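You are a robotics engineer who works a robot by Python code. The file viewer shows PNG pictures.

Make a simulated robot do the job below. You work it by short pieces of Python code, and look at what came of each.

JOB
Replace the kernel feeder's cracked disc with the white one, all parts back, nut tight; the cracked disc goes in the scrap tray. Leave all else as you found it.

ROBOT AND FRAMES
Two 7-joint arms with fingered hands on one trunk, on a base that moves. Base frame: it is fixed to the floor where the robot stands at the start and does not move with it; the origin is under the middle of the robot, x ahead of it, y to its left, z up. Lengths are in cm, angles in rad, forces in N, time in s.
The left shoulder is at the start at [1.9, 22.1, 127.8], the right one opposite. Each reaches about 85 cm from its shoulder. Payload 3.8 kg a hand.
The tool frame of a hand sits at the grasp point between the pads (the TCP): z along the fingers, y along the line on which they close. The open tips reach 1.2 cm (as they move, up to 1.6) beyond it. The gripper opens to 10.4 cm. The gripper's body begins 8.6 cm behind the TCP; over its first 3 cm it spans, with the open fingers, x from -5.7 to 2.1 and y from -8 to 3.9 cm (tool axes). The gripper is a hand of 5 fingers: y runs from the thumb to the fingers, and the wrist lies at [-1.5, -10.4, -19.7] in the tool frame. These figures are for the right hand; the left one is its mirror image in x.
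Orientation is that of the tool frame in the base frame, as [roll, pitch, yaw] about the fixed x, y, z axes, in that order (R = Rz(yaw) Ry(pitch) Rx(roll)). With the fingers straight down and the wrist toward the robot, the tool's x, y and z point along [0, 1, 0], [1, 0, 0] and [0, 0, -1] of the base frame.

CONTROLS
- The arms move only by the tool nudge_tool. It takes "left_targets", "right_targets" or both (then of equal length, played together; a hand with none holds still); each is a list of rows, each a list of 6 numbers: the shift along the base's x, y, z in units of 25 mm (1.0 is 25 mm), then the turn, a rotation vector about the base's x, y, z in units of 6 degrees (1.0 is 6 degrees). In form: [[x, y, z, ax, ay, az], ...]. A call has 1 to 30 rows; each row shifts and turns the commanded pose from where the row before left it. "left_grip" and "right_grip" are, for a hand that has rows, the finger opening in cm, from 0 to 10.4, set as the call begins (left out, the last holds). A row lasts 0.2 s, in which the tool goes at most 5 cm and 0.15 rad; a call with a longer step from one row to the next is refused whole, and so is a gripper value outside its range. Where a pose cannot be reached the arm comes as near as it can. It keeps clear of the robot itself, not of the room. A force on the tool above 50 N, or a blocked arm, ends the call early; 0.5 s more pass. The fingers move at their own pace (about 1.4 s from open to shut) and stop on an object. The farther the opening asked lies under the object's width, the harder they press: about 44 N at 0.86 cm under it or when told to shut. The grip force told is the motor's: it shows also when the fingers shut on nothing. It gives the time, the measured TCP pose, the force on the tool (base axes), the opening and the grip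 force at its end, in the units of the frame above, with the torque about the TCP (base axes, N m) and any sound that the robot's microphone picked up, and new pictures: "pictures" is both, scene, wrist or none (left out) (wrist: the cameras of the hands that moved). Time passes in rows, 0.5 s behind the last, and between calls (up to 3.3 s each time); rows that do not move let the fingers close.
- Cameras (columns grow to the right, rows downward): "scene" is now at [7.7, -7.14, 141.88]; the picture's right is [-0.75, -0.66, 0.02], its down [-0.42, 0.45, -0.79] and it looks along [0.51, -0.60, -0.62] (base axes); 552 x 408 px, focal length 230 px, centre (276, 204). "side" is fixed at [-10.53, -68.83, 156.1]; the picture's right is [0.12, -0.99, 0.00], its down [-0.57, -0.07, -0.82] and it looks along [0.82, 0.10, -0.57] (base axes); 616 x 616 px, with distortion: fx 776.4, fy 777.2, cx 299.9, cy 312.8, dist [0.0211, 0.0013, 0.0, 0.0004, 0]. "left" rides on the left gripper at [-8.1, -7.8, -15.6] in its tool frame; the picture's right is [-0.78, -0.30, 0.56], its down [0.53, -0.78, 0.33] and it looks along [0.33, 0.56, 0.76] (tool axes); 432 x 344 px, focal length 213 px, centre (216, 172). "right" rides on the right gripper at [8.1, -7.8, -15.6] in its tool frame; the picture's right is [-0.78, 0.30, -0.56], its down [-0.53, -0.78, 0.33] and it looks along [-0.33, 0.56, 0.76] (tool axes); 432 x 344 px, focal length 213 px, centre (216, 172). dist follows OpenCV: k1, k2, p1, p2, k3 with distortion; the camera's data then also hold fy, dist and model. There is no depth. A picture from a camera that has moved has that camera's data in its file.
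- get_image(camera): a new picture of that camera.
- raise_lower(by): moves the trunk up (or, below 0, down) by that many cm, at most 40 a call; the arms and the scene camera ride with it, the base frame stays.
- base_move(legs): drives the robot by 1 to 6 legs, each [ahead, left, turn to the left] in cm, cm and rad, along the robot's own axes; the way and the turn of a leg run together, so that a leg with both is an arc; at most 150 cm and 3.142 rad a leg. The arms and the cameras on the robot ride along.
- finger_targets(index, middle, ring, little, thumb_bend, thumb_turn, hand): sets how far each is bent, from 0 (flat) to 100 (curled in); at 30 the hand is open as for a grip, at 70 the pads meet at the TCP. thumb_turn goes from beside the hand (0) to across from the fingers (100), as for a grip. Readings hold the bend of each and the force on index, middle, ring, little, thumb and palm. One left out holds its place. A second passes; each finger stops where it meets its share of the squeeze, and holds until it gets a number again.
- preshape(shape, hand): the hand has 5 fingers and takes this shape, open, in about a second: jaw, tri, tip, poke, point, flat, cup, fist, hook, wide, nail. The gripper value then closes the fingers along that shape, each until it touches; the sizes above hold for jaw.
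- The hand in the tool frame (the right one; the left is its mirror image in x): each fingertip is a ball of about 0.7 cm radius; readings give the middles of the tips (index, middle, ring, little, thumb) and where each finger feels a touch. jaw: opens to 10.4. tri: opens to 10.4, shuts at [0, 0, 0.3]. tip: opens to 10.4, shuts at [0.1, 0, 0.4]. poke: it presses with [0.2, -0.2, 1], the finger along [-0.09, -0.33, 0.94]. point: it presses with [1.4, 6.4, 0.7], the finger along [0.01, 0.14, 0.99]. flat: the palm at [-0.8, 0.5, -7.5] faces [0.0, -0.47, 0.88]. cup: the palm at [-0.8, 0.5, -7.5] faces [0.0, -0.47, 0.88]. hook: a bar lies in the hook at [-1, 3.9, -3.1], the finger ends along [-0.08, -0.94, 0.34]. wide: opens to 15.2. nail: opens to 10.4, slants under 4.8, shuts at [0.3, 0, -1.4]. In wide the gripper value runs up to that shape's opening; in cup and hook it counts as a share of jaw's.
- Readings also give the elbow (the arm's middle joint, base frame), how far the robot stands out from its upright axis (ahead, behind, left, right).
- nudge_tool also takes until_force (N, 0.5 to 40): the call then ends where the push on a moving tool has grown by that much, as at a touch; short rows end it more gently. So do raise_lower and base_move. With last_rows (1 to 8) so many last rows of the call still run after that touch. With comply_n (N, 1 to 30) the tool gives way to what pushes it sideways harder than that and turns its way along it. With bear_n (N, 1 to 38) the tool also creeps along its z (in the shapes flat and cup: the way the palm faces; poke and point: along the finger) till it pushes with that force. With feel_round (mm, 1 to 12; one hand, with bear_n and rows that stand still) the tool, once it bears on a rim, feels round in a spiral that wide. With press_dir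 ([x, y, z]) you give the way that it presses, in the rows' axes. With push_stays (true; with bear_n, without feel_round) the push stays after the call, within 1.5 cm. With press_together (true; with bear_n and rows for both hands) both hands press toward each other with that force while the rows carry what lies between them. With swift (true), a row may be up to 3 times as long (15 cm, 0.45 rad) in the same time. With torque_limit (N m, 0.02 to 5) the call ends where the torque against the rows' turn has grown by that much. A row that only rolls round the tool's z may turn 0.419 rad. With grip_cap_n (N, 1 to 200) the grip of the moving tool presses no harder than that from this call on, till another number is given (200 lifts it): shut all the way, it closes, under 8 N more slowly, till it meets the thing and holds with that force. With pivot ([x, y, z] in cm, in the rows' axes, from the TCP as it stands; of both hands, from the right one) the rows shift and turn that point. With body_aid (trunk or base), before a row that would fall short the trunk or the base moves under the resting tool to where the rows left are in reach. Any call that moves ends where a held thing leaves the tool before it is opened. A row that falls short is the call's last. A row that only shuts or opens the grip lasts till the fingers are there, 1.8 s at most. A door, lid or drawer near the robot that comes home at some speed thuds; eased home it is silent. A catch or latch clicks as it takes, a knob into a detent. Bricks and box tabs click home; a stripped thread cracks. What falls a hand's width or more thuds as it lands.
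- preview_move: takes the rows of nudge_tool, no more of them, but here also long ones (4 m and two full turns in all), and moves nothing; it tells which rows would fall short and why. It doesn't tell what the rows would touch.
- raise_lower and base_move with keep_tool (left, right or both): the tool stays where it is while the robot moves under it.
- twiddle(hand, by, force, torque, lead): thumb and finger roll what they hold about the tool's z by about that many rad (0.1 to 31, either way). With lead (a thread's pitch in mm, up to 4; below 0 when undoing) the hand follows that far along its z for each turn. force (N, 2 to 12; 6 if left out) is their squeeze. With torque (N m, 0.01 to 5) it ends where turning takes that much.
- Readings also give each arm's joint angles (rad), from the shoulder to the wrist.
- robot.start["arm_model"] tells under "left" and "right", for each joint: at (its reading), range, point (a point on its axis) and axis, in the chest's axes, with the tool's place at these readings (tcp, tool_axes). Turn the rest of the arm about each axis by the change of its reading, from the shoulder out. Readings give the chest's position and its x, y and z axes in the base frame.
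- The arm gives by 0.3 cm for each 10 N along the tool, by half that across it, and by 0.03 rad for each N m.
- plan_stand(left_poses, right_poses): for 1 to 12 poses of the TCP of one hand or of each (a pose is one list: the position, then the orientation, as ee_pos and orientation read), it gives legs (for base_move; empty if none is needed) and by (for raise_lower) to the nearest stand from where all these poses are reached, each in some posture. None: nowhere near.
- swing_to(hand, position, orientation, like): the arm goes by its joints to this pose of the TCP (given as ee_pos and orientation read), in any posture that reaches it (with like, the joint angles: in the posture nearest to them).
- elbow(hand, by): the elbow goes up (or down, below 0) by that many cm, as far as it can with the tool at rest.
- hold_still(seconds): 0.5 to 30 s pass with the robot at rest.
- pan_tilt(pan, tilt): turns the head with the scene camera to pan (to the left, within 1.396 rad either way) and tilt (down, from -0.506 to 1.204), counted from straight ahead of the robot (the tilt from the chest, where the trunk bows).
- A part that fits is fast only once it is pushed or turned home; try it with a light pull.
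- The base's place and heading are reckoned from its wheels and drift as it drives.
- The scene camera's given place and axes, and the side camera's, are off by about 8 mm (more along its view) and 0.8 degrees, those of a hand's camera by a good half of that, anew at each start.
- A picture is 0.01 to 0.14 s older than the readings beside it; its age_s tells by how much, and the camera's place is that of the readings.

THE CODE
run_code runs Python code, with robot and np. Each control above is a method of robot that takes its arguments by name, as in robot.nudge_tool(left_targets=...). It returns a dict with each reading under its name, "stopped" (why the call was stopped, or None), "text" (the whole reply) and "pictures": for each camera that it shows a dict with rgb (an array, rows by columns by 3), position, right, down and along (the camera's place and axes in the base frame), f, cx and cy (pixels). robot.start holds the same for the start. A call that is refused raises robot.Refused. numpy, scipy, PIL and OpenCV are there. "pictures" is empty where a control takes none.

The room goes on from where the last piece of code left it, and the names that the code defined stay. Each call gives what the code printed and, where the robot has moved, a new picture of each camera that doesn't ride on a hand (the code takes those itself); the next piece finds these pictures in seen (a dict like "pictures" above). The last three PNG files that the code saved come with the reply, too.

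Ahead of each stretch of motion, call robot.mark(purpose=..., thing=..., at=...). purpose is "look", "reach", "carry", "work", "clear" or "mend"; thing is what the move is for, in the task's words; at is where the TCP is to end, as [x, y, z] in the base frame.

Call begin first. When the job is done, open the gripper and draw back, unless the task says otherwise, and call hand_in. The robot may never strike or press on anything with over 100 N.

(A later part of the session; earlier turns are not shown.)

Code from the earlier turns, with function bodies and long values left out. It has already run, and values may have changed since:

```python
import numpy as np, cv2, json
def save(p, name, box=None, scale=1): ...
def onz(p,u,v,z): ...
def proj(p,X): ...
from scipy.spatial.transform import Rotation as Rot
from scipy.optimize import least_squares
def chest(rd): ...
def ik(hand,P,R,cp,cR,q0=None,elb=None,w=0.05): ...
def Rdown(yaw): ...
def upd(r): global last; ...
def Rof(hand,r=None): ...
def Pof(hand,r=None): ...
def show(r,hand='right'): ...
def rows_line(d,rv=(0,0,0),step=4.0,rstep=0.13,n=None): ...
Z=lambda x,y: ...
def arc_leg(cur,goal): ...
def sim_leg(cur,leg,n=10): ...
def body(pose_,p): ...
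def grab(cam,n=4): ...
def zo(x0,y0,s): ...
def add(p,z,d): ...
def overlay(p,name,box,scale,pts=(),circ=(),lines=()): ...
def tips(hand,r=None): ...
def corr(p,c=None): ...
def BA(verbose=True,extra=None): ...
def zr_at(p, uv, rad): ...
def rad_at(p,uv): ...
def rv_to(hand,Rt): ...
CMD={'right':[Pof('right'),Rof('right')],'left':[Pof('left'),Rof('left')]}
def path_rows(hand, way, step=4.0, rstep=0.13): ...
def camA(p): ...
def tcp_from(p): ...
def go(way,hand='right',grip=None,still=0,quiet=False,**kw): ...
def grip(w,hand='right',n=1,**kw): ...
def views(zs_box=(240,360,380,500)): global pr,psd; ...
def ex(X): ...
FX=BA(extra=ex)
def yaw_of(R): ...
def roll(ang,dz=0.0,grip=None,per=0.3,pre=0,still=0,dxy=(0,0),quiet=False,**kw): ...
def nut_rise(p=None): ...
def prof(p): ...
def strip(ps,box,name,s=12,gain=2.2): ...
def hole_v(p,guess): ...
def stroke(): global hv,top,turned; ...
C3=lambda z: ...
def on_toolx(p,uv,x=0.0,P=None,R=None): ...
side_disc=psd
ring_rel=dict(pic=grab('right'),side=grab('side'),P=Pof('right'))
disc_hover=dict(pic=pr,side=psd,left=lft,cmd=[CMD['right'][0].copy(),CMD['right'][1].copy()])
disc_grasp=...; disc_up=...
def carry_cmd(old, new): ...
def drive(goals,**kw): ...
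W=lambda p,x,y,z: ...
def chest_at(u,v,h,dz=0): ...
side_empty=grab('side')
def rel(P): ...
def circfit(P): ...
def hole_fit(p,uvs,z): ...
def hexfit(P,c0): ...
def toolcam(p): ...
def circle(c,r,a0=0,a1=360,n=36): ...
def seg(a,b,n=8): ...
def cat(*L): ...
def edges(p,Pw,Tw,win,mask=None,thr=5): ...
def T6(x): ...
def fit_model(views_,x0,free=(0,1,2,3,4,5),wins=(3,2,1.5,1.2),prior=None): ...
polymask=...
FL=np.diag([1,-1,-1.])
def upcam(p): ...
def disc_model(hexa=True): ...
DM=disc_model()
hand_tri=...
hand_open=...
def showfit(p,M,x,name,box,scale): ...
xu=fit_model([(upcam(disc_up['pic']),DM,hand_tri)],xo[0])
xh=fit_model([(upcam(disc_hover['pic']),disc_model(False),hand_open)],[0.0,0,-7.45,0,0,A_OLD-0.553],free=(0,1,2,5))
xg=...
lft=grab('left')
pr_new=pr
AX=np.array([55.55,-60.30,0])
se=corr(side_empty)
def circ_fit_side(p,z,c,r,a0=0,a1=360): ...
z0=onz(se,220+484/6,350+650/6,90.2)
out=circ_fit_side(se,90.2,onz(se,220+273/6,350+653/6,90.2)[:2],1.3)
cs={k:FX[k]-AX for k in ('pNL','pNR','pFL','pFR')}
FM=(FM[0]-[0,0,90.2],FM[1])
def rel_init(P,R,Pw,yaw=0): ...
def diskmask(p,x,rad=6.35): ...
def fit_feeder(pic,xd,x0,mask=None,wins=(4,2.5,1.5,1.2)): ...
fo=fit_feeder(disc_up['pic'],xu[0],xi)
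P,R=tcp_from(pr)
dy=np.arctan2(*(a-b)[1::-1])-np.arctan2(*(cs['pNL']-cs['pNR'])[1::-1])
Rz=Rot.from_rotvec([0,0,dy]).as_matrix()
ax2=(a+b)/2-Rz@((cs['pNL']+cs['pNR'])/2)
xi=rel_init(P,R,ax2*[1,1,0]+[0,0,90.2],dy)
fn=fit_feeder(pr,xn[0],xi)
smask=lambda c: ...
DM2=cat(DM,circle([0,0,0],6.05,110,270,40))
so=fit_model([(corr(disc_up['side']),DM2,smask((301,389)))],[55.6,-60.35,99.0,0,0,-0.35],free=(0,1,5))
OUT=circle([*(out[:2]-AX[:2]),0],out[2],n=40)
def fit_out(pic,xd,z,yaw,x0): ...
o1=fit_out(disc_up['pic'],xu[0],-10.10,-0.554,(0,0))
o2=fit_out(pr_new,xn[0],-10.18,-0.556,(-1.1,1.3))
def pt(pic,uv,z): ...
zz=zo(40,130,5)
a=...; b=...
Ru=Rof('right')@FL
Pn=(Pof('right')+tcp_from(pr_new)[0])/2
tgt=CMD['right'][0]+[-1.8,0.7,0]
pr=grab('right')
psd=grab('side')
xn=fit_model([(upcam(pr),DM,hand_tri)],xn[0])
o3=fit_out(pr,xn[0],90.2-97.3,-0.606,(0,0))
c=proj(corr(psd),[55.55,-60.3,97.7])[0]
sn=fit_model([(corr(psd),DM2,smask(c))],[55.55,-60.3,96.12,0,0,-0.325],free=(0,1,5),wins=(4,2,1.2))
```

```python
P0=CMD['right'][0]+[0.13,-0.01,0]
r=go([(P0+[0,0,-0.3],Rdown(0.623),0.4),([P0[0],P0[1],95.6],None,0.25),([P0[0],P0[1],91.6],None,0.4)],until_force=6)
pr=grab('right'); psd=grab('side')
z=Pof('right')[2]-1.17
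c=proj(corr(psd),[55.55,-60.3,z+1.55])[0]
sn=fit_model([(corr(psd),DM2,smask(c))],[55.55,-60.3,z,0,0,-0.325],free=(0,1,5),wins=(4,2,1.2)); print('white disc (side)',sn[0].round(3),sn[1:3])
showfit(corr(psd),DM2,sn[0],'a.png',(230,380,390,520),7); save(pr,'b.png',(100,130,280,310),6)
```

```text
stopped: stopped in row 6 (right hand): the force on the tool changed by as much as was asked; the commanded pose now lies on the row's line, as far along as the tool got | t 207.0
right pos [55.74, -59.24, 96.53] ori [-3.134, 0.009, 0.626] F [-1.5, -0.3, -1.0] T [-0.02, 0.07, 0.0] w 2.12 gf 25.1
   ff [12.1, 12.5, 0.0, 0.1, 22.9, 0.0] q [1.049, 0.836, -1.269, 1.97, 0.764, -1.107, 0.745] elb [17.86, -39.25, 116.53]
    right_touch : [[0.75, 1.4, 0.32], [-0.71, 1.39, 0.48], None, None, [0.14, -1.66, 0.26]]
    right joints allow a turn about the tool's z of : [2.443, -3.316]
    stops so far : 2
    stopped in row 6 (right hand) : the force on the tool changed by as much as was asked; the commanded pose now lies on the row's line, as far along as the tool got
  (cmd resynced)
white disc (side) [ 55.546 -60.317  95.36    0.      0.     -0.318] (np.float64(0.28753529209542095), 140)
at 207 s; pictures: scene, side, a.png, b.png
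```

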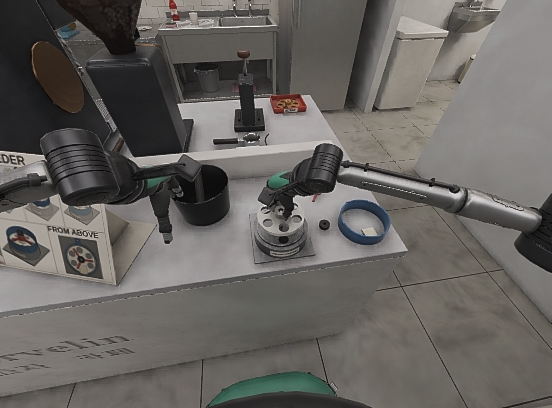

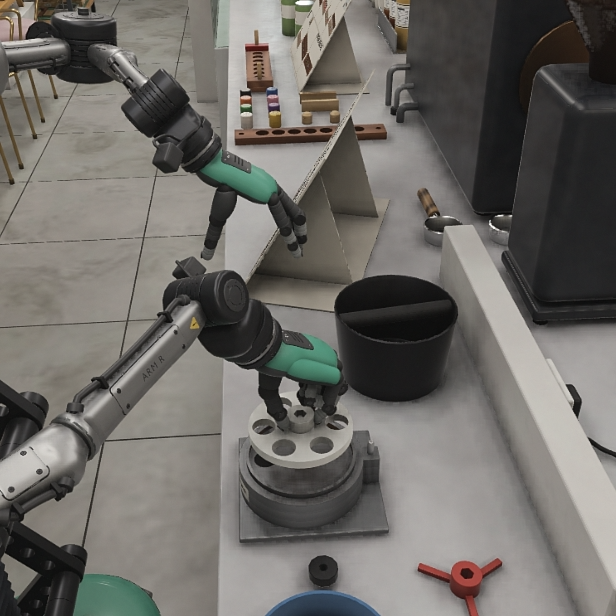

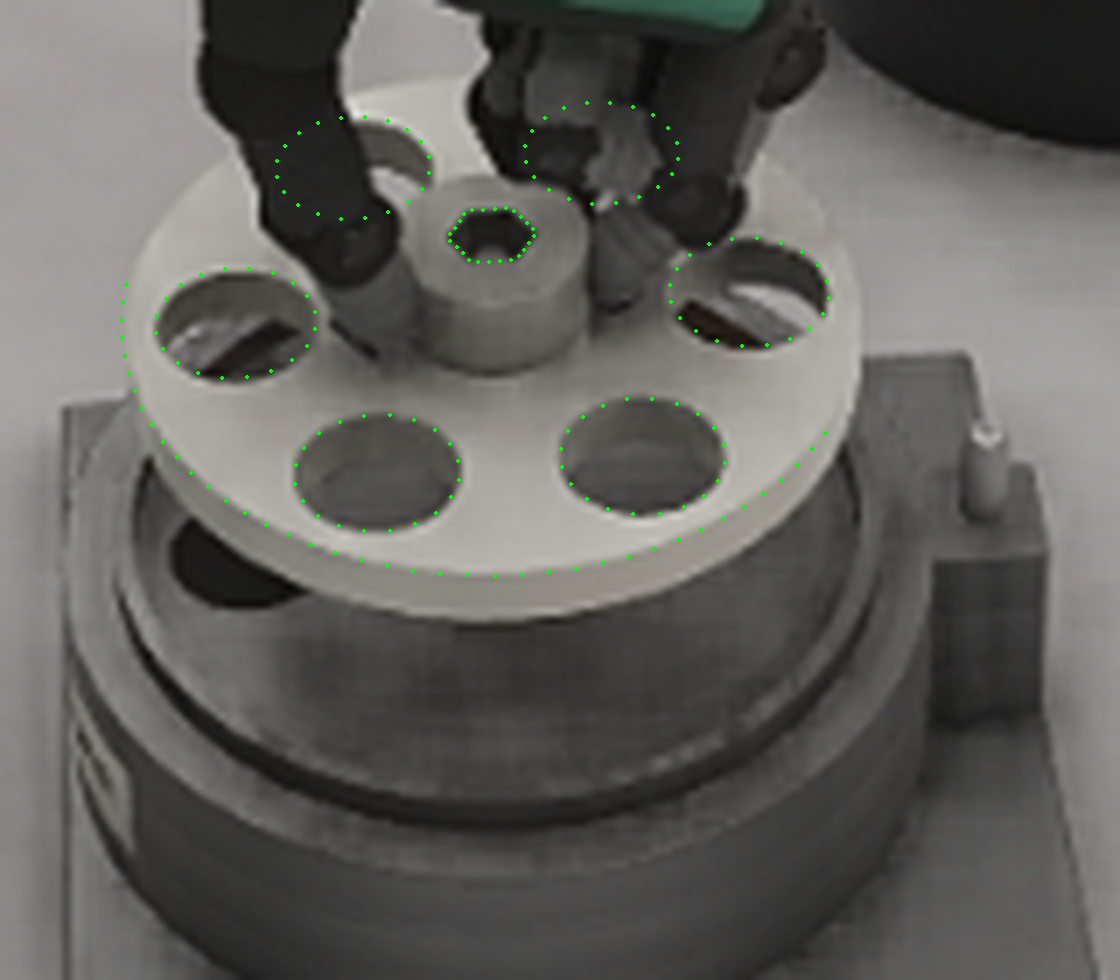

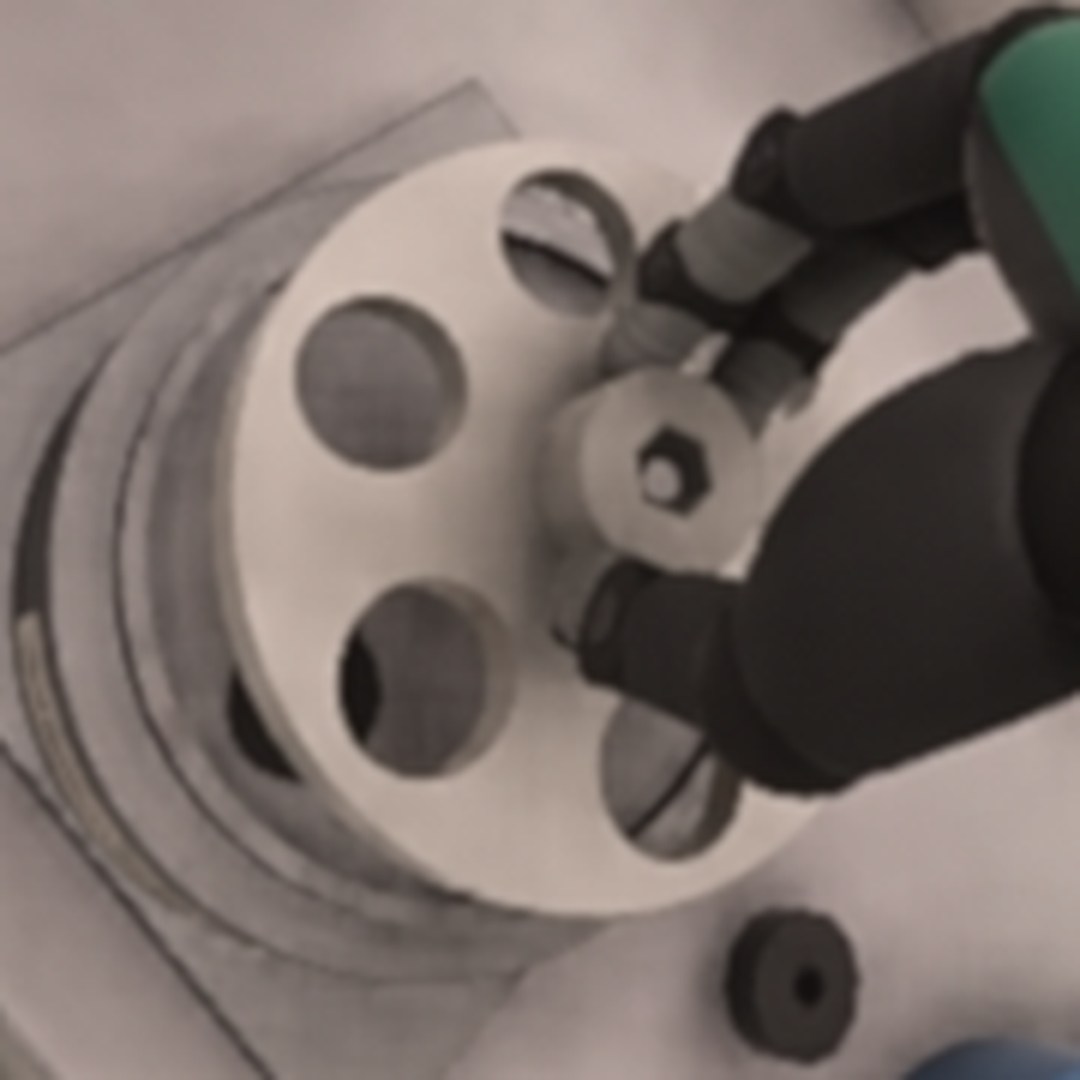

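```python
xn=fit_model([(upcam(pr),DM,hand_tri)],xn[0]); print('in hand',xn[0].round(3))
R_,t_=T6(xn[0]); top_c=R_@[0,0,1.55]+t_; bot_c=R_@[0,0,-0.85]+t_; print('bore top',top_c.round(3),'bottom',bot_c.round(3))
zz=zo(100,130,6)
for z in (0.05,-0.05,-0.15): print(z,pt(pr,zz(658,478),z).round(3))
# tip height from pictures with a centred hand
print('old grasp tip',[pt(disc_grasp['pic'],zo(100,110,6)(826,533),z).round(2) for z in (3.9,4.0,4.1)])
print('old hover tip',[pt(disc_hover['pic'],zo(100,120,6)(580,559),z).round(2) for z in (-2.2,-2.1,-2.0)], xh[0][:3].round(2))
o3=fit_out(pr,xn[0],90.2-96.53,-0.616,(0,0)); print('axis by outlet',o3.round(3))
s6_=fit_model([(corr(psd),DM,smask(c))],sn[0],wins=(2,1.2)); print(s6_[0].round(3),s6_[3].round(3))
s6_=fit_model([(corr(side_disc),DM,None)],[55.6,-60.3,91.05,0,0,-0.32],wins=(2,1.2)); print(s6_[0].round(3),s6_[3].round(3))
save(pr,'a.png',(198,194,228,224),30)
```

```text
in hand [-0.087  0.046 -1.217  0.003 -0.01  -0.934]
bore top [-0.102  0.041  0.333] bottom [-0.078  0.048 -2.067]
0.05 [-0.026  0.127  0.05 ]
-0.05 [-0.075  0.078 -0.05 ]
-0.15 [-0.124  0.029 -0.15 ]
old grasp tip [array([-0.08, -0.02,  3.9 ]), array([-0.02,  0.04,  4.  ]), array([0.05, 0.11, 4.1 ])]
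old hover tip [array([ 0.08,  0.09, -2.2 ]), array([ 0.12,  0.13, -2.1 ]), array([ 0.17,  0.18, -2.  ])] [ 0.07 -0.   -7.59]
axis by outlet [ 1.10e-02 -7.00e-03 -6.33e+00 -6.00e-03 -7.00e-03 -6.16e-01]
[ 5.5560e+01 -6.0312e+01  9.5295e+01 -5.0000e-03  9.0000e-03 -3.1900e-01] [0.192 0.032 0.173 0.006 0.006 0.006]
[ 5.5575e+01 -6.0300e+01  9.1097e+01 -1.0000e-03 -5.0000e-03 -3.2000e-01] [0.167 0.026 0.164 0.004 0.004 0.003]
at 207 s; pictures: a.png
```

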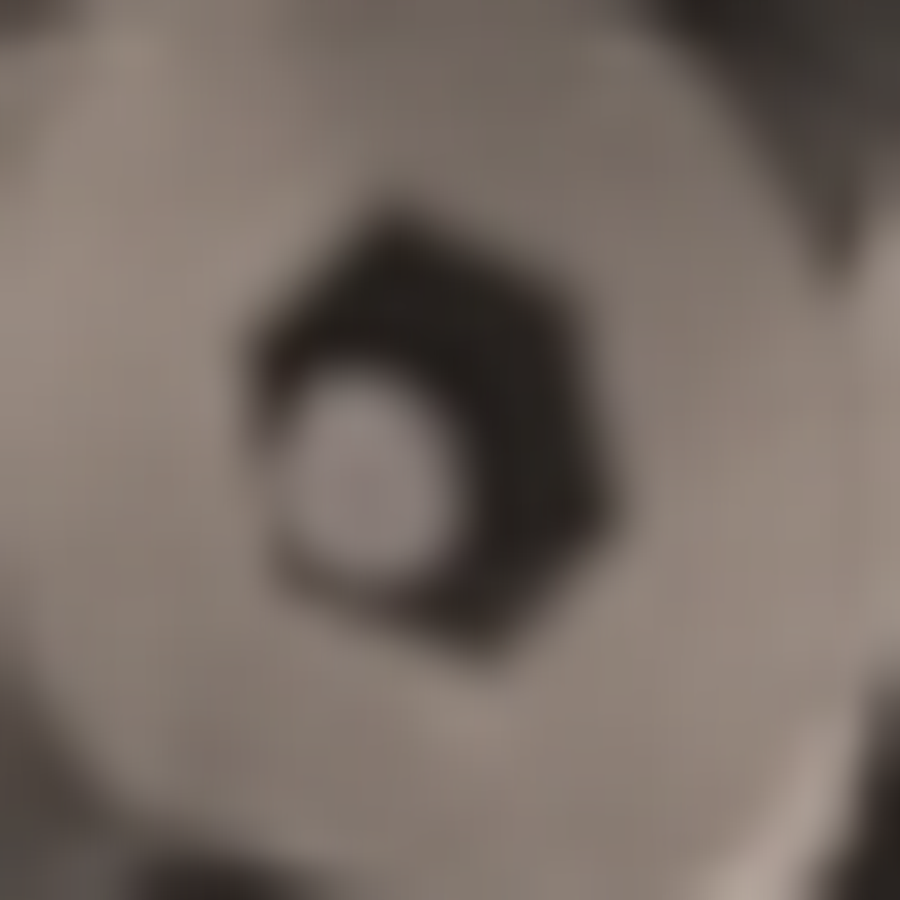

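```python
CMD['right']=[np.array([55.91,-58.99,96.5]),Rdown(0.623)]
P0=CMD['right'][0]+[-0.07,-0.01,0]
r=go([(P0+[0,0,-0.1],None,0.2),([P0[0],P0[1],95.4],None,0.2),([P0[0],P0[1],91.6],None,0.4)],until_force=9)
pr=grab('right'); psd=grab('side')
z=Pof('right')[2]-1.17
c=proj(corr(psd),[55.55,-60.3,z+1.55])[0]
sn=fit_model([(corr(psd),DM,smask(c))],[55.55,-60.3,z,0,0,-0.325],wins=(4,2,1.2)); print('white disc (side)',sn[0].round(3),sn[1:3])
showfit(corr(psd),DM2,sn[0],'a.png',(230,380,390,520),7); save(pr,'b.png',(100,130,280,310),6)
```

```text
stopped: stopped in row 16 (right hand): the force on the tool changed by as much as was asked; the commanded pose now lies on the row's line, as far along as the tool got | t 211.0
right pos [55.78, -59.09, 92.22] ori [3.141, 0.008, 0.626] F [-2.7, -0.6, 0.8] T [0.02, 0.02, 0.0] w 2.12 gf 24.9
   ff [12.8, 13.2, 0.0, 0.1, 24.1, 0.1] q [0.974, 0.817, -1.295, 1.915, 0.674, -1.025, 0.759] elb [18.12, -38.72, 114.81]
    right_touch : [[0.72, 1.3, 0.36], [-0.68, 1.38, 0.56], None, None, [0.01, -1.59, 0.28]]
    right joints allow a turn about the tool's z of : [2.443, -3.316]
    stops so far : 2
    stopped in row 16 (right hand) : the force on the tool changed by as much as was asked; the commanded pose now lies on the row's line, as far along as the tool got
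  (cmd resynced)
white disc (side) [ 5.5735e+01 -6.0294e+01  9.0977e+01 -1.0000e-03 -5.0000e-03 -3.2400e-01] (np.float64(0.13845971777081556), 90)
at 211 s; pictures: scene, side, a.png, b.png
```

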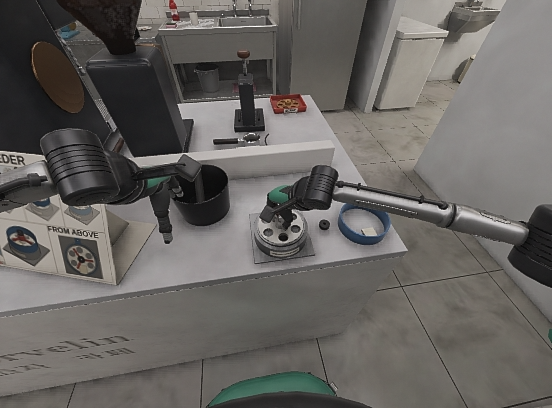

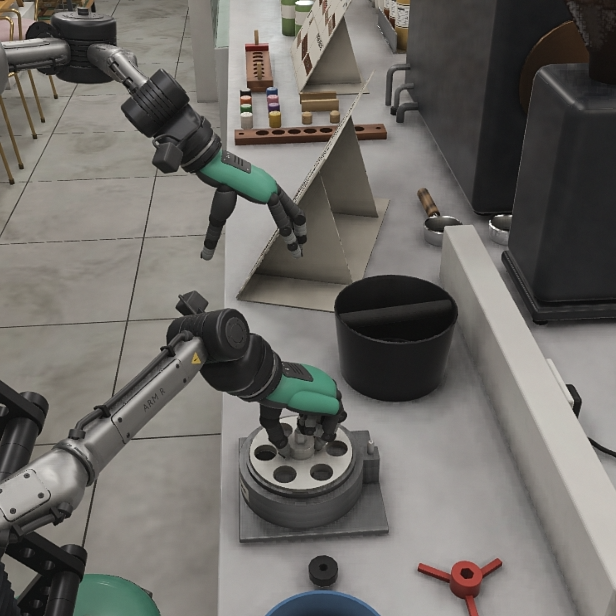

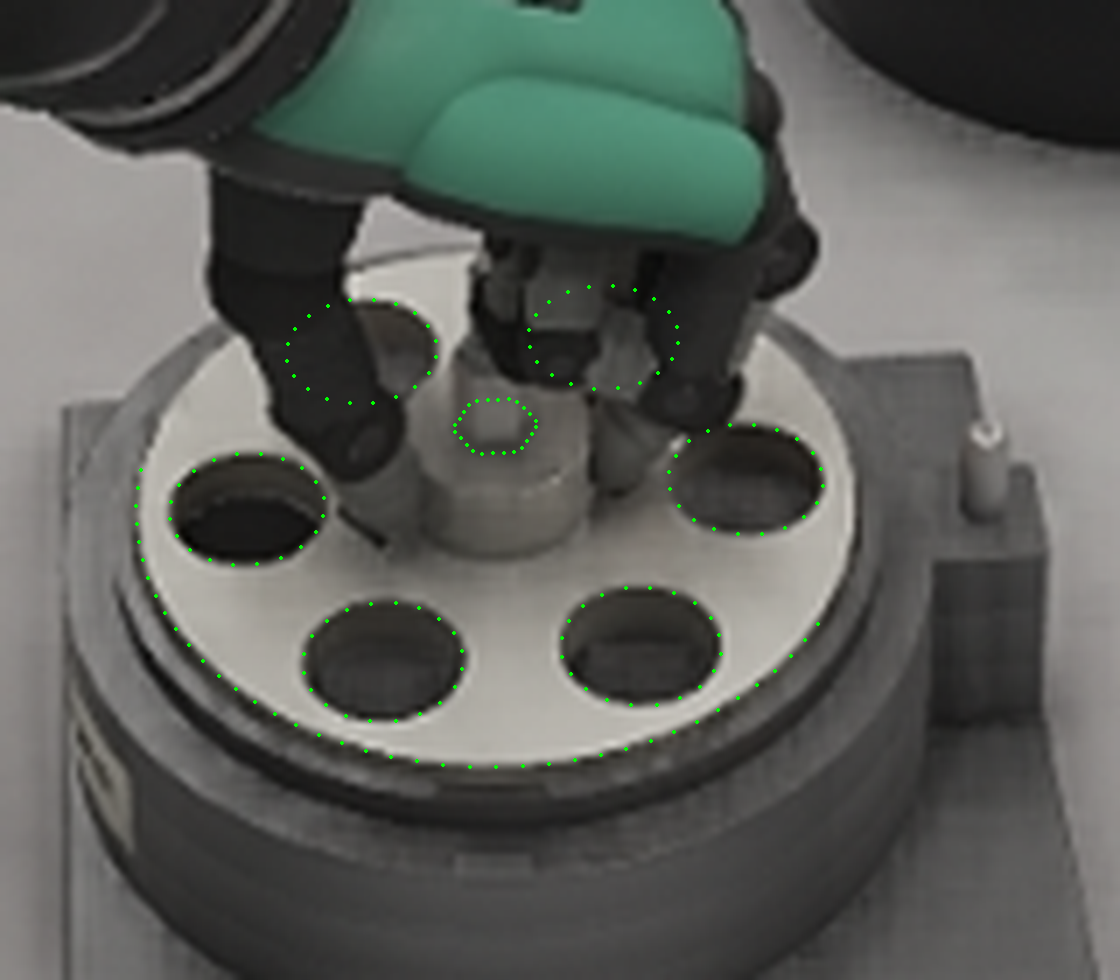

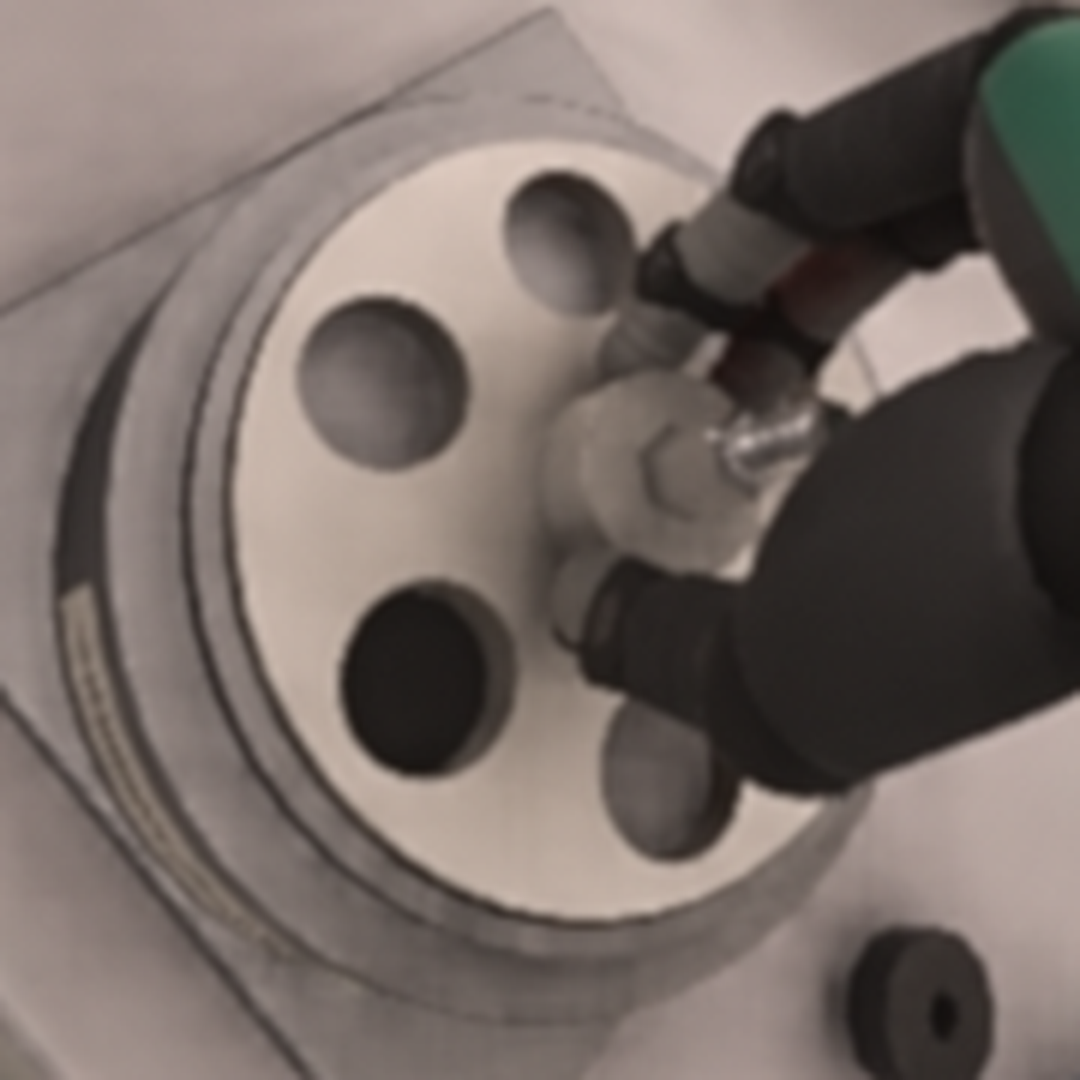

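```python
DTH=0.014; AX1=np.array([55.53,-60.35,0]); AX2=np.array([55.68,-59.10,0]); RZ=Rot.from_rotvec([0,0,DTH]).as_matrix()
F12=lambda P: RZ@(np.array(P,float)-AX1)+AX2
CMD['right']=[np.array([55.80,-59.08,92.2]),Rdown(0.623)]
robot.mark(purpose='clear',thing='white disc',at=[55.8,-59.1,99])
r=grip(4.4)
RS=F12([37.6,-69.1,0]); YR2=1.0+DTH
robot.mark(purpose='reach',thing='blue ring',at=[RS[0],RS[1],88.25])
P0=CMD['right'][0].copy()
r=go([(P0+[0,0,6.3],None,3.2),(P0+[-4,-2,7.3],Rdown(0.72)),(RS+[2,1,96],Rdown(YR2-0.03)),(RS+[0,0,91.5],Rdown(YR2),2.6)],still=1)
pr=grab('right'); psd=grab('side'); side_white=psd
RING_TOP=cat(circle([0,0,0],6.65,n=72),circle([0,0,0],7.0,n=72))
RING_IN=circle([0,0,-4.0],6.65,150,330,40)
def ring_fit(pic,x0,free=(0,1,2),mask=hand_open):
    p=upcam(pic); M=circle([0,0,0],6.65,n=90)
    return fit_model([(p,M,mask)],x0,free=free,wins=(1.6,1.2,1.0))
overlay(upcam(pr),'a.png',(30,100,300,344),4,[],[([0,6.8,-2.4],6.65),([0,6.8,-2.4],7.0)]);
overlay(upcam(ring_rel['pic']),'b.png',(30,100,300,344),4,[],[([0,6.8,0.85],6.65),([0,6.8,0.85],7.0)]);
save(psd,'c.png',(230,400,390,550),7)
```

```text
stopped: None | t 212.7
right pos [55.91, -59.12, 92.24] ori [3.141, 0.008, 0.626] F [-1.0, -0.4, 0.1] T [-0.01, -0.01, 0.01] w 4.28 gf 0.1
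   ff [0.0, 0.1, 0.1, 0.0, 0.0, 0.0] q [0.974, 0.815, -1.295, 1.915, 0.674, -1.025, 0.759] elb [18.12, -38.72, 114.81]
    left_mean force : [0.1, -0.11, -0.1]
    right_mean force : [-0.96, -0.11, 0.4]
    right joints allow a turn about the tool's z of : [2.443, -3.316]
    stops so far : 2
  tips [[0.77, 2.87, 0.38], [-0.95, 2.86, 0.39], [-2.54, -0.57, -5.74], [-3.74, -0.81, -6.33], [0.08, -3.03, 0.35]]
stopped: None | t 215.3
right pos [37.74, -67.87, 91.65] ori [-3.131, 0.006, 1.017] F [-0.2, 0.5, 0.3] T [0.01, -0.01, 0.01] w 4.28 gf 0.1
   ff [0.0, 0.1, 0.0, 0.0, 0.0, 0.0] q [0.955, 1.061, -1.148, 1.489, 1.613, -0.824, -0.583] elb [12.67, -35.56, 118.26]
    right joints allow a turn about the tool's z of : [3.491, -1.396]
    stops so far : 2
  meas-cmd [-0.13  0.23  0.15] [0.    0.012 0.003]
at 215 s; pictures: scene, side, a.png, b.png, c.png
```

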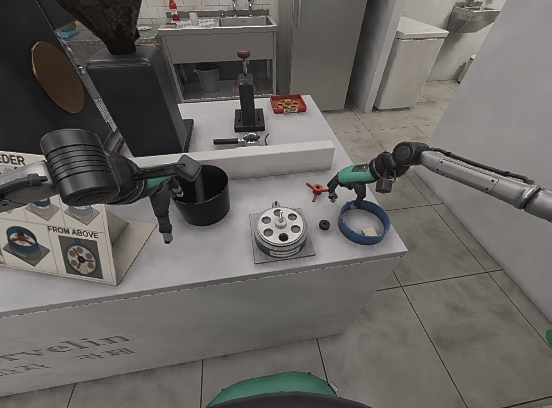

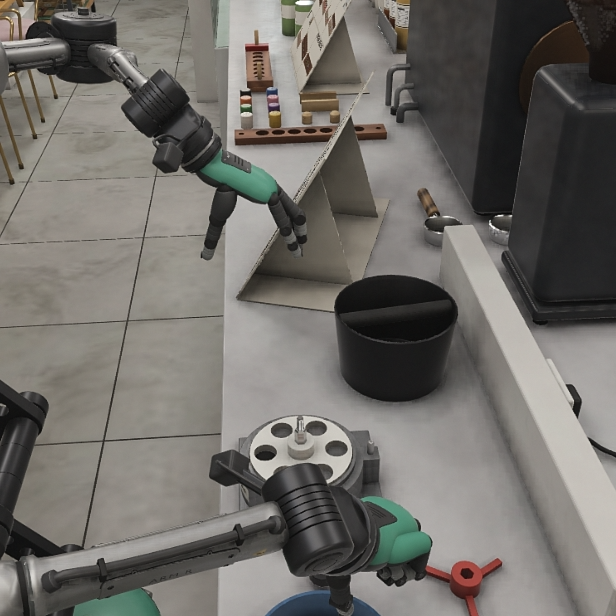

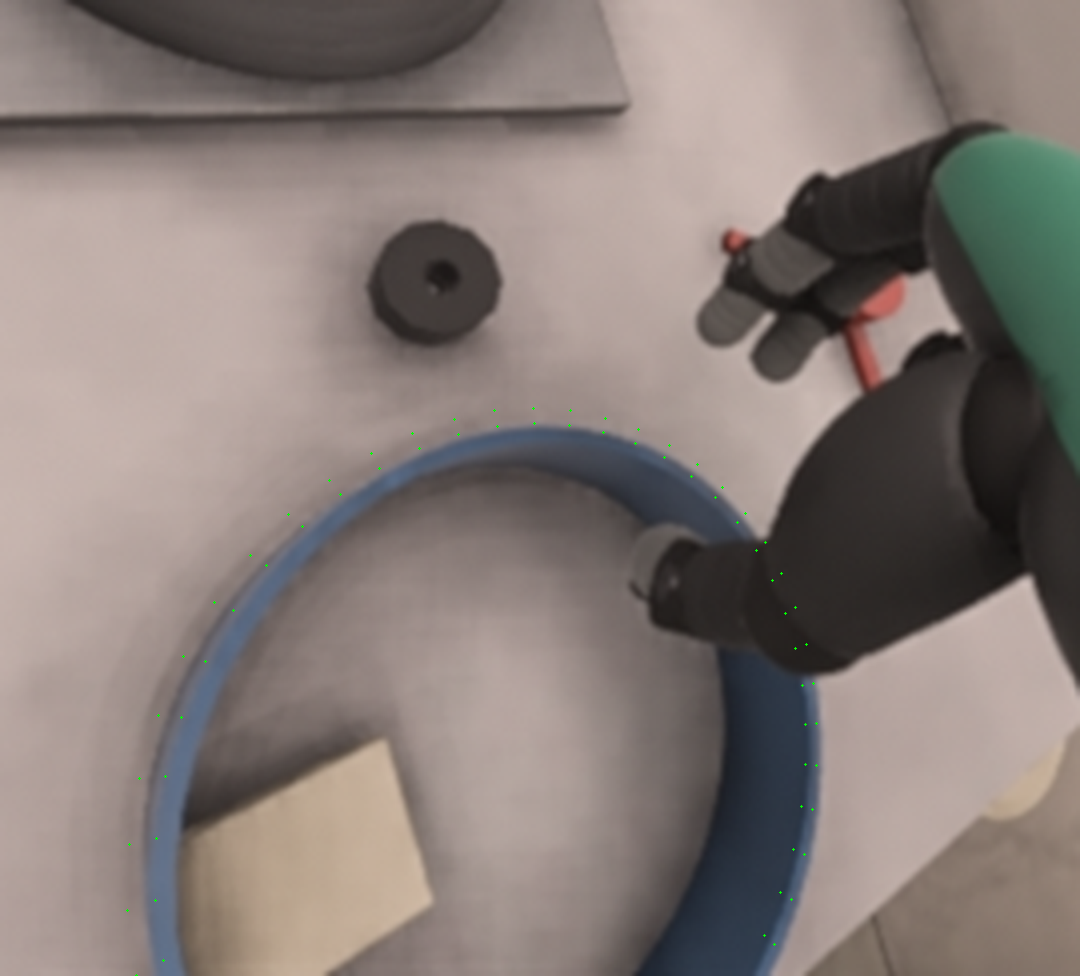

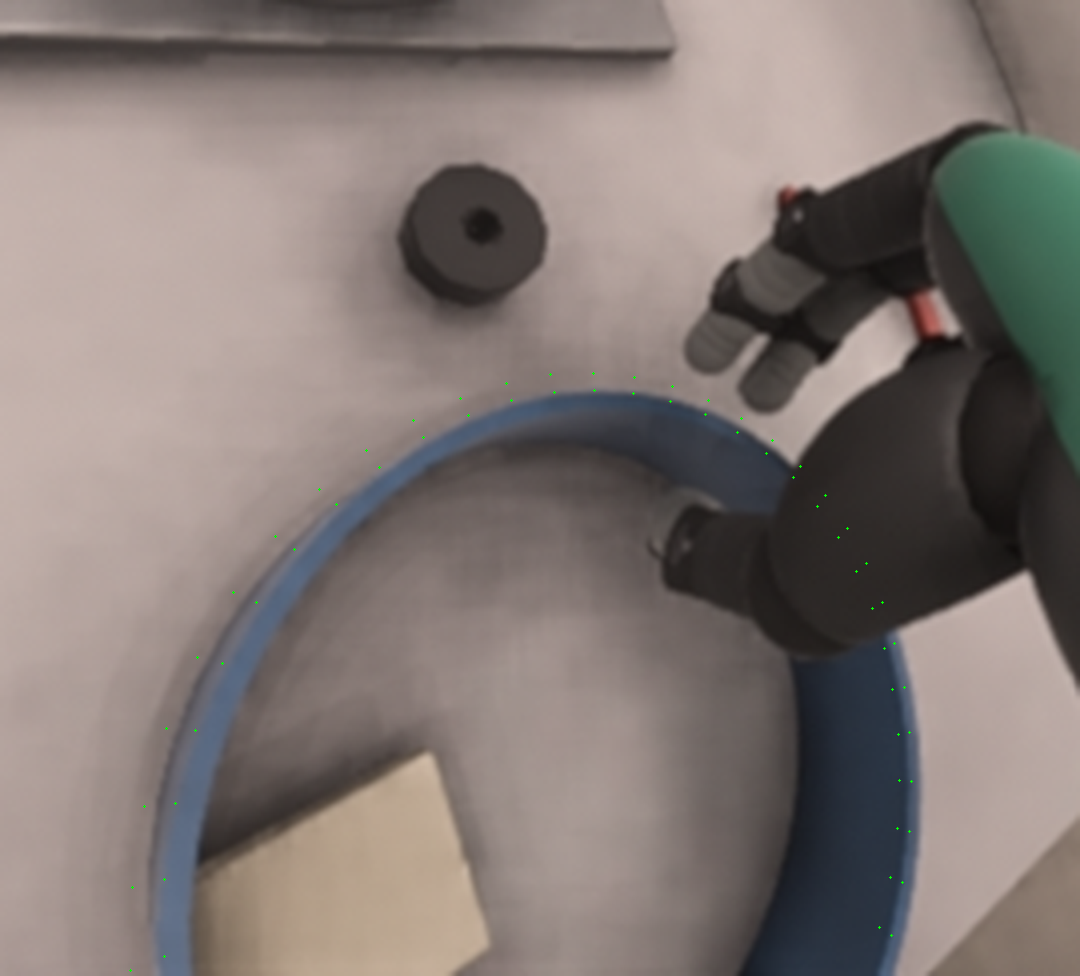

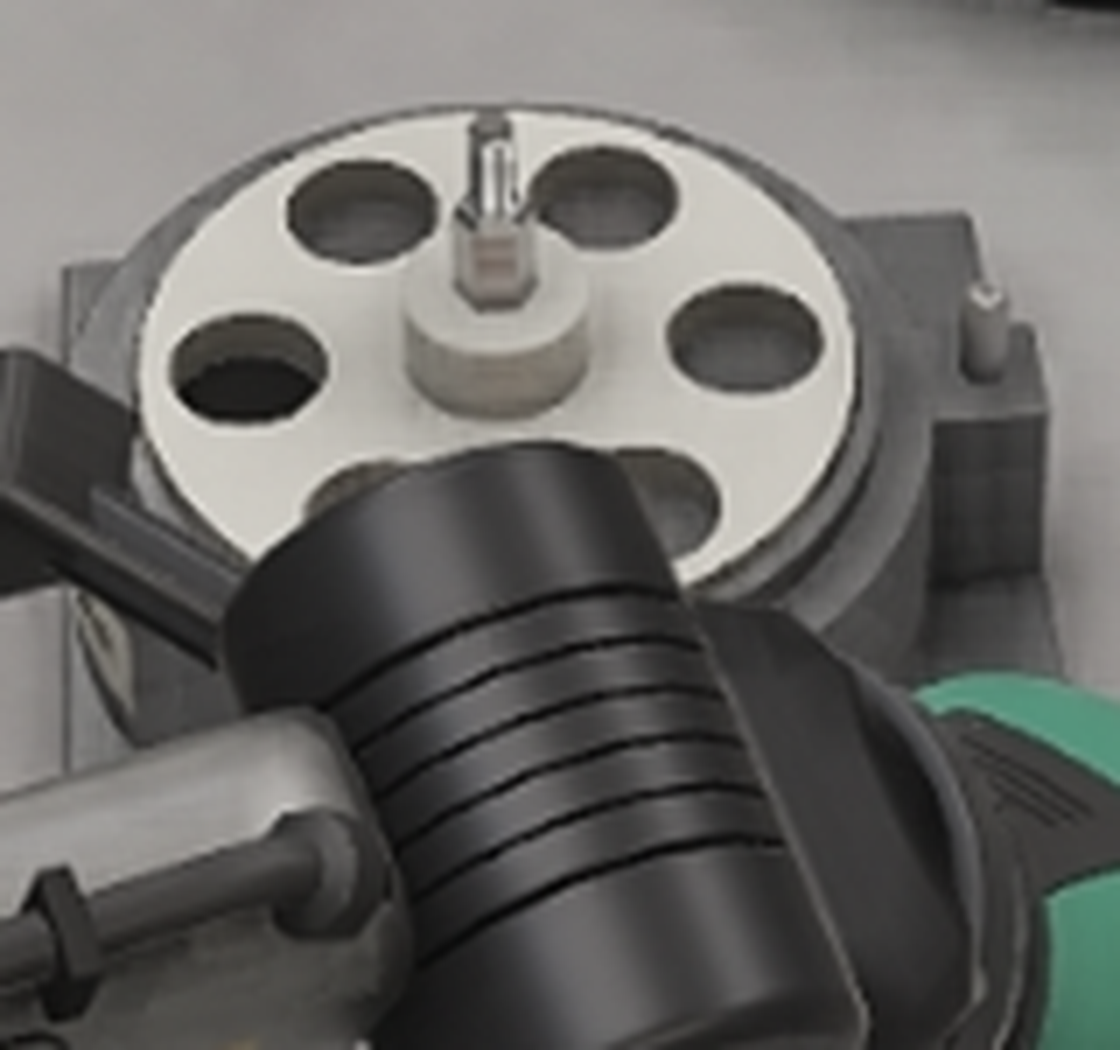

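```python
zz=zo(30,100,4)
D=[]
for nm,a,b,z in (('brush1',(431,751),(386,737),87.25),('brush2',(490,945),(434,901),87.25),('nut',(483,226),(442,274),86.4)):
    d=pt(pr,zz(*b),z-91.55)-pt(ring_rel['pic'],zz(*a),z-88.27); D.append(d); print(nm,d.round(2))
d=(Rof('right')@FL)@(np.mean(D[:2],0)*[1,1,0]); print('base shift',d.round(2))
P0=CMD['right'][0]+d*[1,1,0]; 
r=go([([P0[0],P0[1],88.22],None,1.1)],grip=2.8,until_force=5)
if not r['stopped']:
    r=grip(0,n=1,grip_cap_n=38)
    robot.mark(purpose='carry',thing='blue ring',at=list(F12([61.3,-63.95,93.25]).round(1)))
    P0=CMD['right'][0].copy(); RT=F12([61.27,-63.97,0])
    r=go([(P0+[0,0,2],None,1.0),(P0+[1.0,0.2,8.5],None),(P0+[6,1.2,13.2],None),(RT+[0,0,101.75],None)],still=2)
    pr=grab('right'); psd=grab('side')
    overlay(corr(pr),'a.png',(30,100,300,344),4); overlay(corr(psd),'b.png',(220,310,420,560),5)
```

```text
brush1 [ 0.    0.   -3.28]
brush2 [ 0.04 -0.01 -3.28]
nut [-0.    0.01 -3.28]
base shift [ 0.01  0.01 -0.  ]
stopped: None | t 217.0
right pos [37.86, -68.11, 88.17] ori [-3.131, 0.008, 1.017] F [-0.1, -0.1, 0.1] T [0.02, 0.01, -0.03] w 2.6 gf 0.0
   ff [0.1, 0.0, 0.1, 0.1, 0.0, 0.0] q [0.906, 1.014, -1.155, 1.419, 1.613, -0.771, -0.635] elb [13.54, -35.72, 116.83]
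    right joints allow a turn about the tool's z of : [3.316, -1.222]
    stops so far : 2
  meas-cmd [-0.03 -0.02 -0.05] [-0.001  0.013  0.003]
stopped: None | t 218.6
right pos [37.86, -68.11, 88.16] ori [-3.131, 0.008, 1.017] F [0.0, -1.1, 0.5] T [-0.03, -0.04, 0.0] w 0.0 gf 37.9
   ff [14.5, 15.5, 0.0, 0.0, 30.1, 0.1] q [0.906, 1.014, -1.155, 1.419, 1.613, -0.771, -0.635] elb [13.54, -35.72, 116.83]
    left_mean force : [-0.04, -0.01, -0.09]
    right_mean force : [0.13, -0.16, 0.16]
    right_touch : [[0.89, 0.17, 0.43], [-0.85, 0.08, 0.39], None, None, [-0.02, -0.16, 0.38]]
    right joints allow a turn about the tool's z of : [3.316, -1.222]
    stops so far : 2
  tips [[0.81, 0.63, 0.31], [-0.9, 0.51, 0.42], [-2.53, -0.66, -5.87], [-3.57, -0.82, -6.45], [-0.01, -0.56, 0.3]]
stopped: None | t 221.7
right pos [61.46, -62.6, 101.81] ori [-3.133, 0.008, 1.017] F [-0.7, 1.0, -0.4] T [-0.04, -0.07, -0.02] w 0.0 gf 38.5
   ff [17.5, 18.5, 0.1, 0.0, 36.1, 0.1] q [1.227, 0.66, -1.258, 1.689, 1.168, -1.047, 0.18] elb [22.79, -43.17, 118.66]
    left_mean force : [0.14, 0.28, -0.03]
    right_mean force : [0.3, -0.28, -1.0]
    right_touch : [[0.83, 0.2, 0.42], [-0.87, 0.11, 0.46], None, None, [0.0, -0.19, 0.3]]
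    right joints allow a turn about the tool's z of : [2.967, -1.745]
    stops so far : 2
  meas-cmd [-0.01  0.04  0.06] [-0.002  0.012  0.003]
at 222 s; pictures: scene, side, a.png, b.png
```

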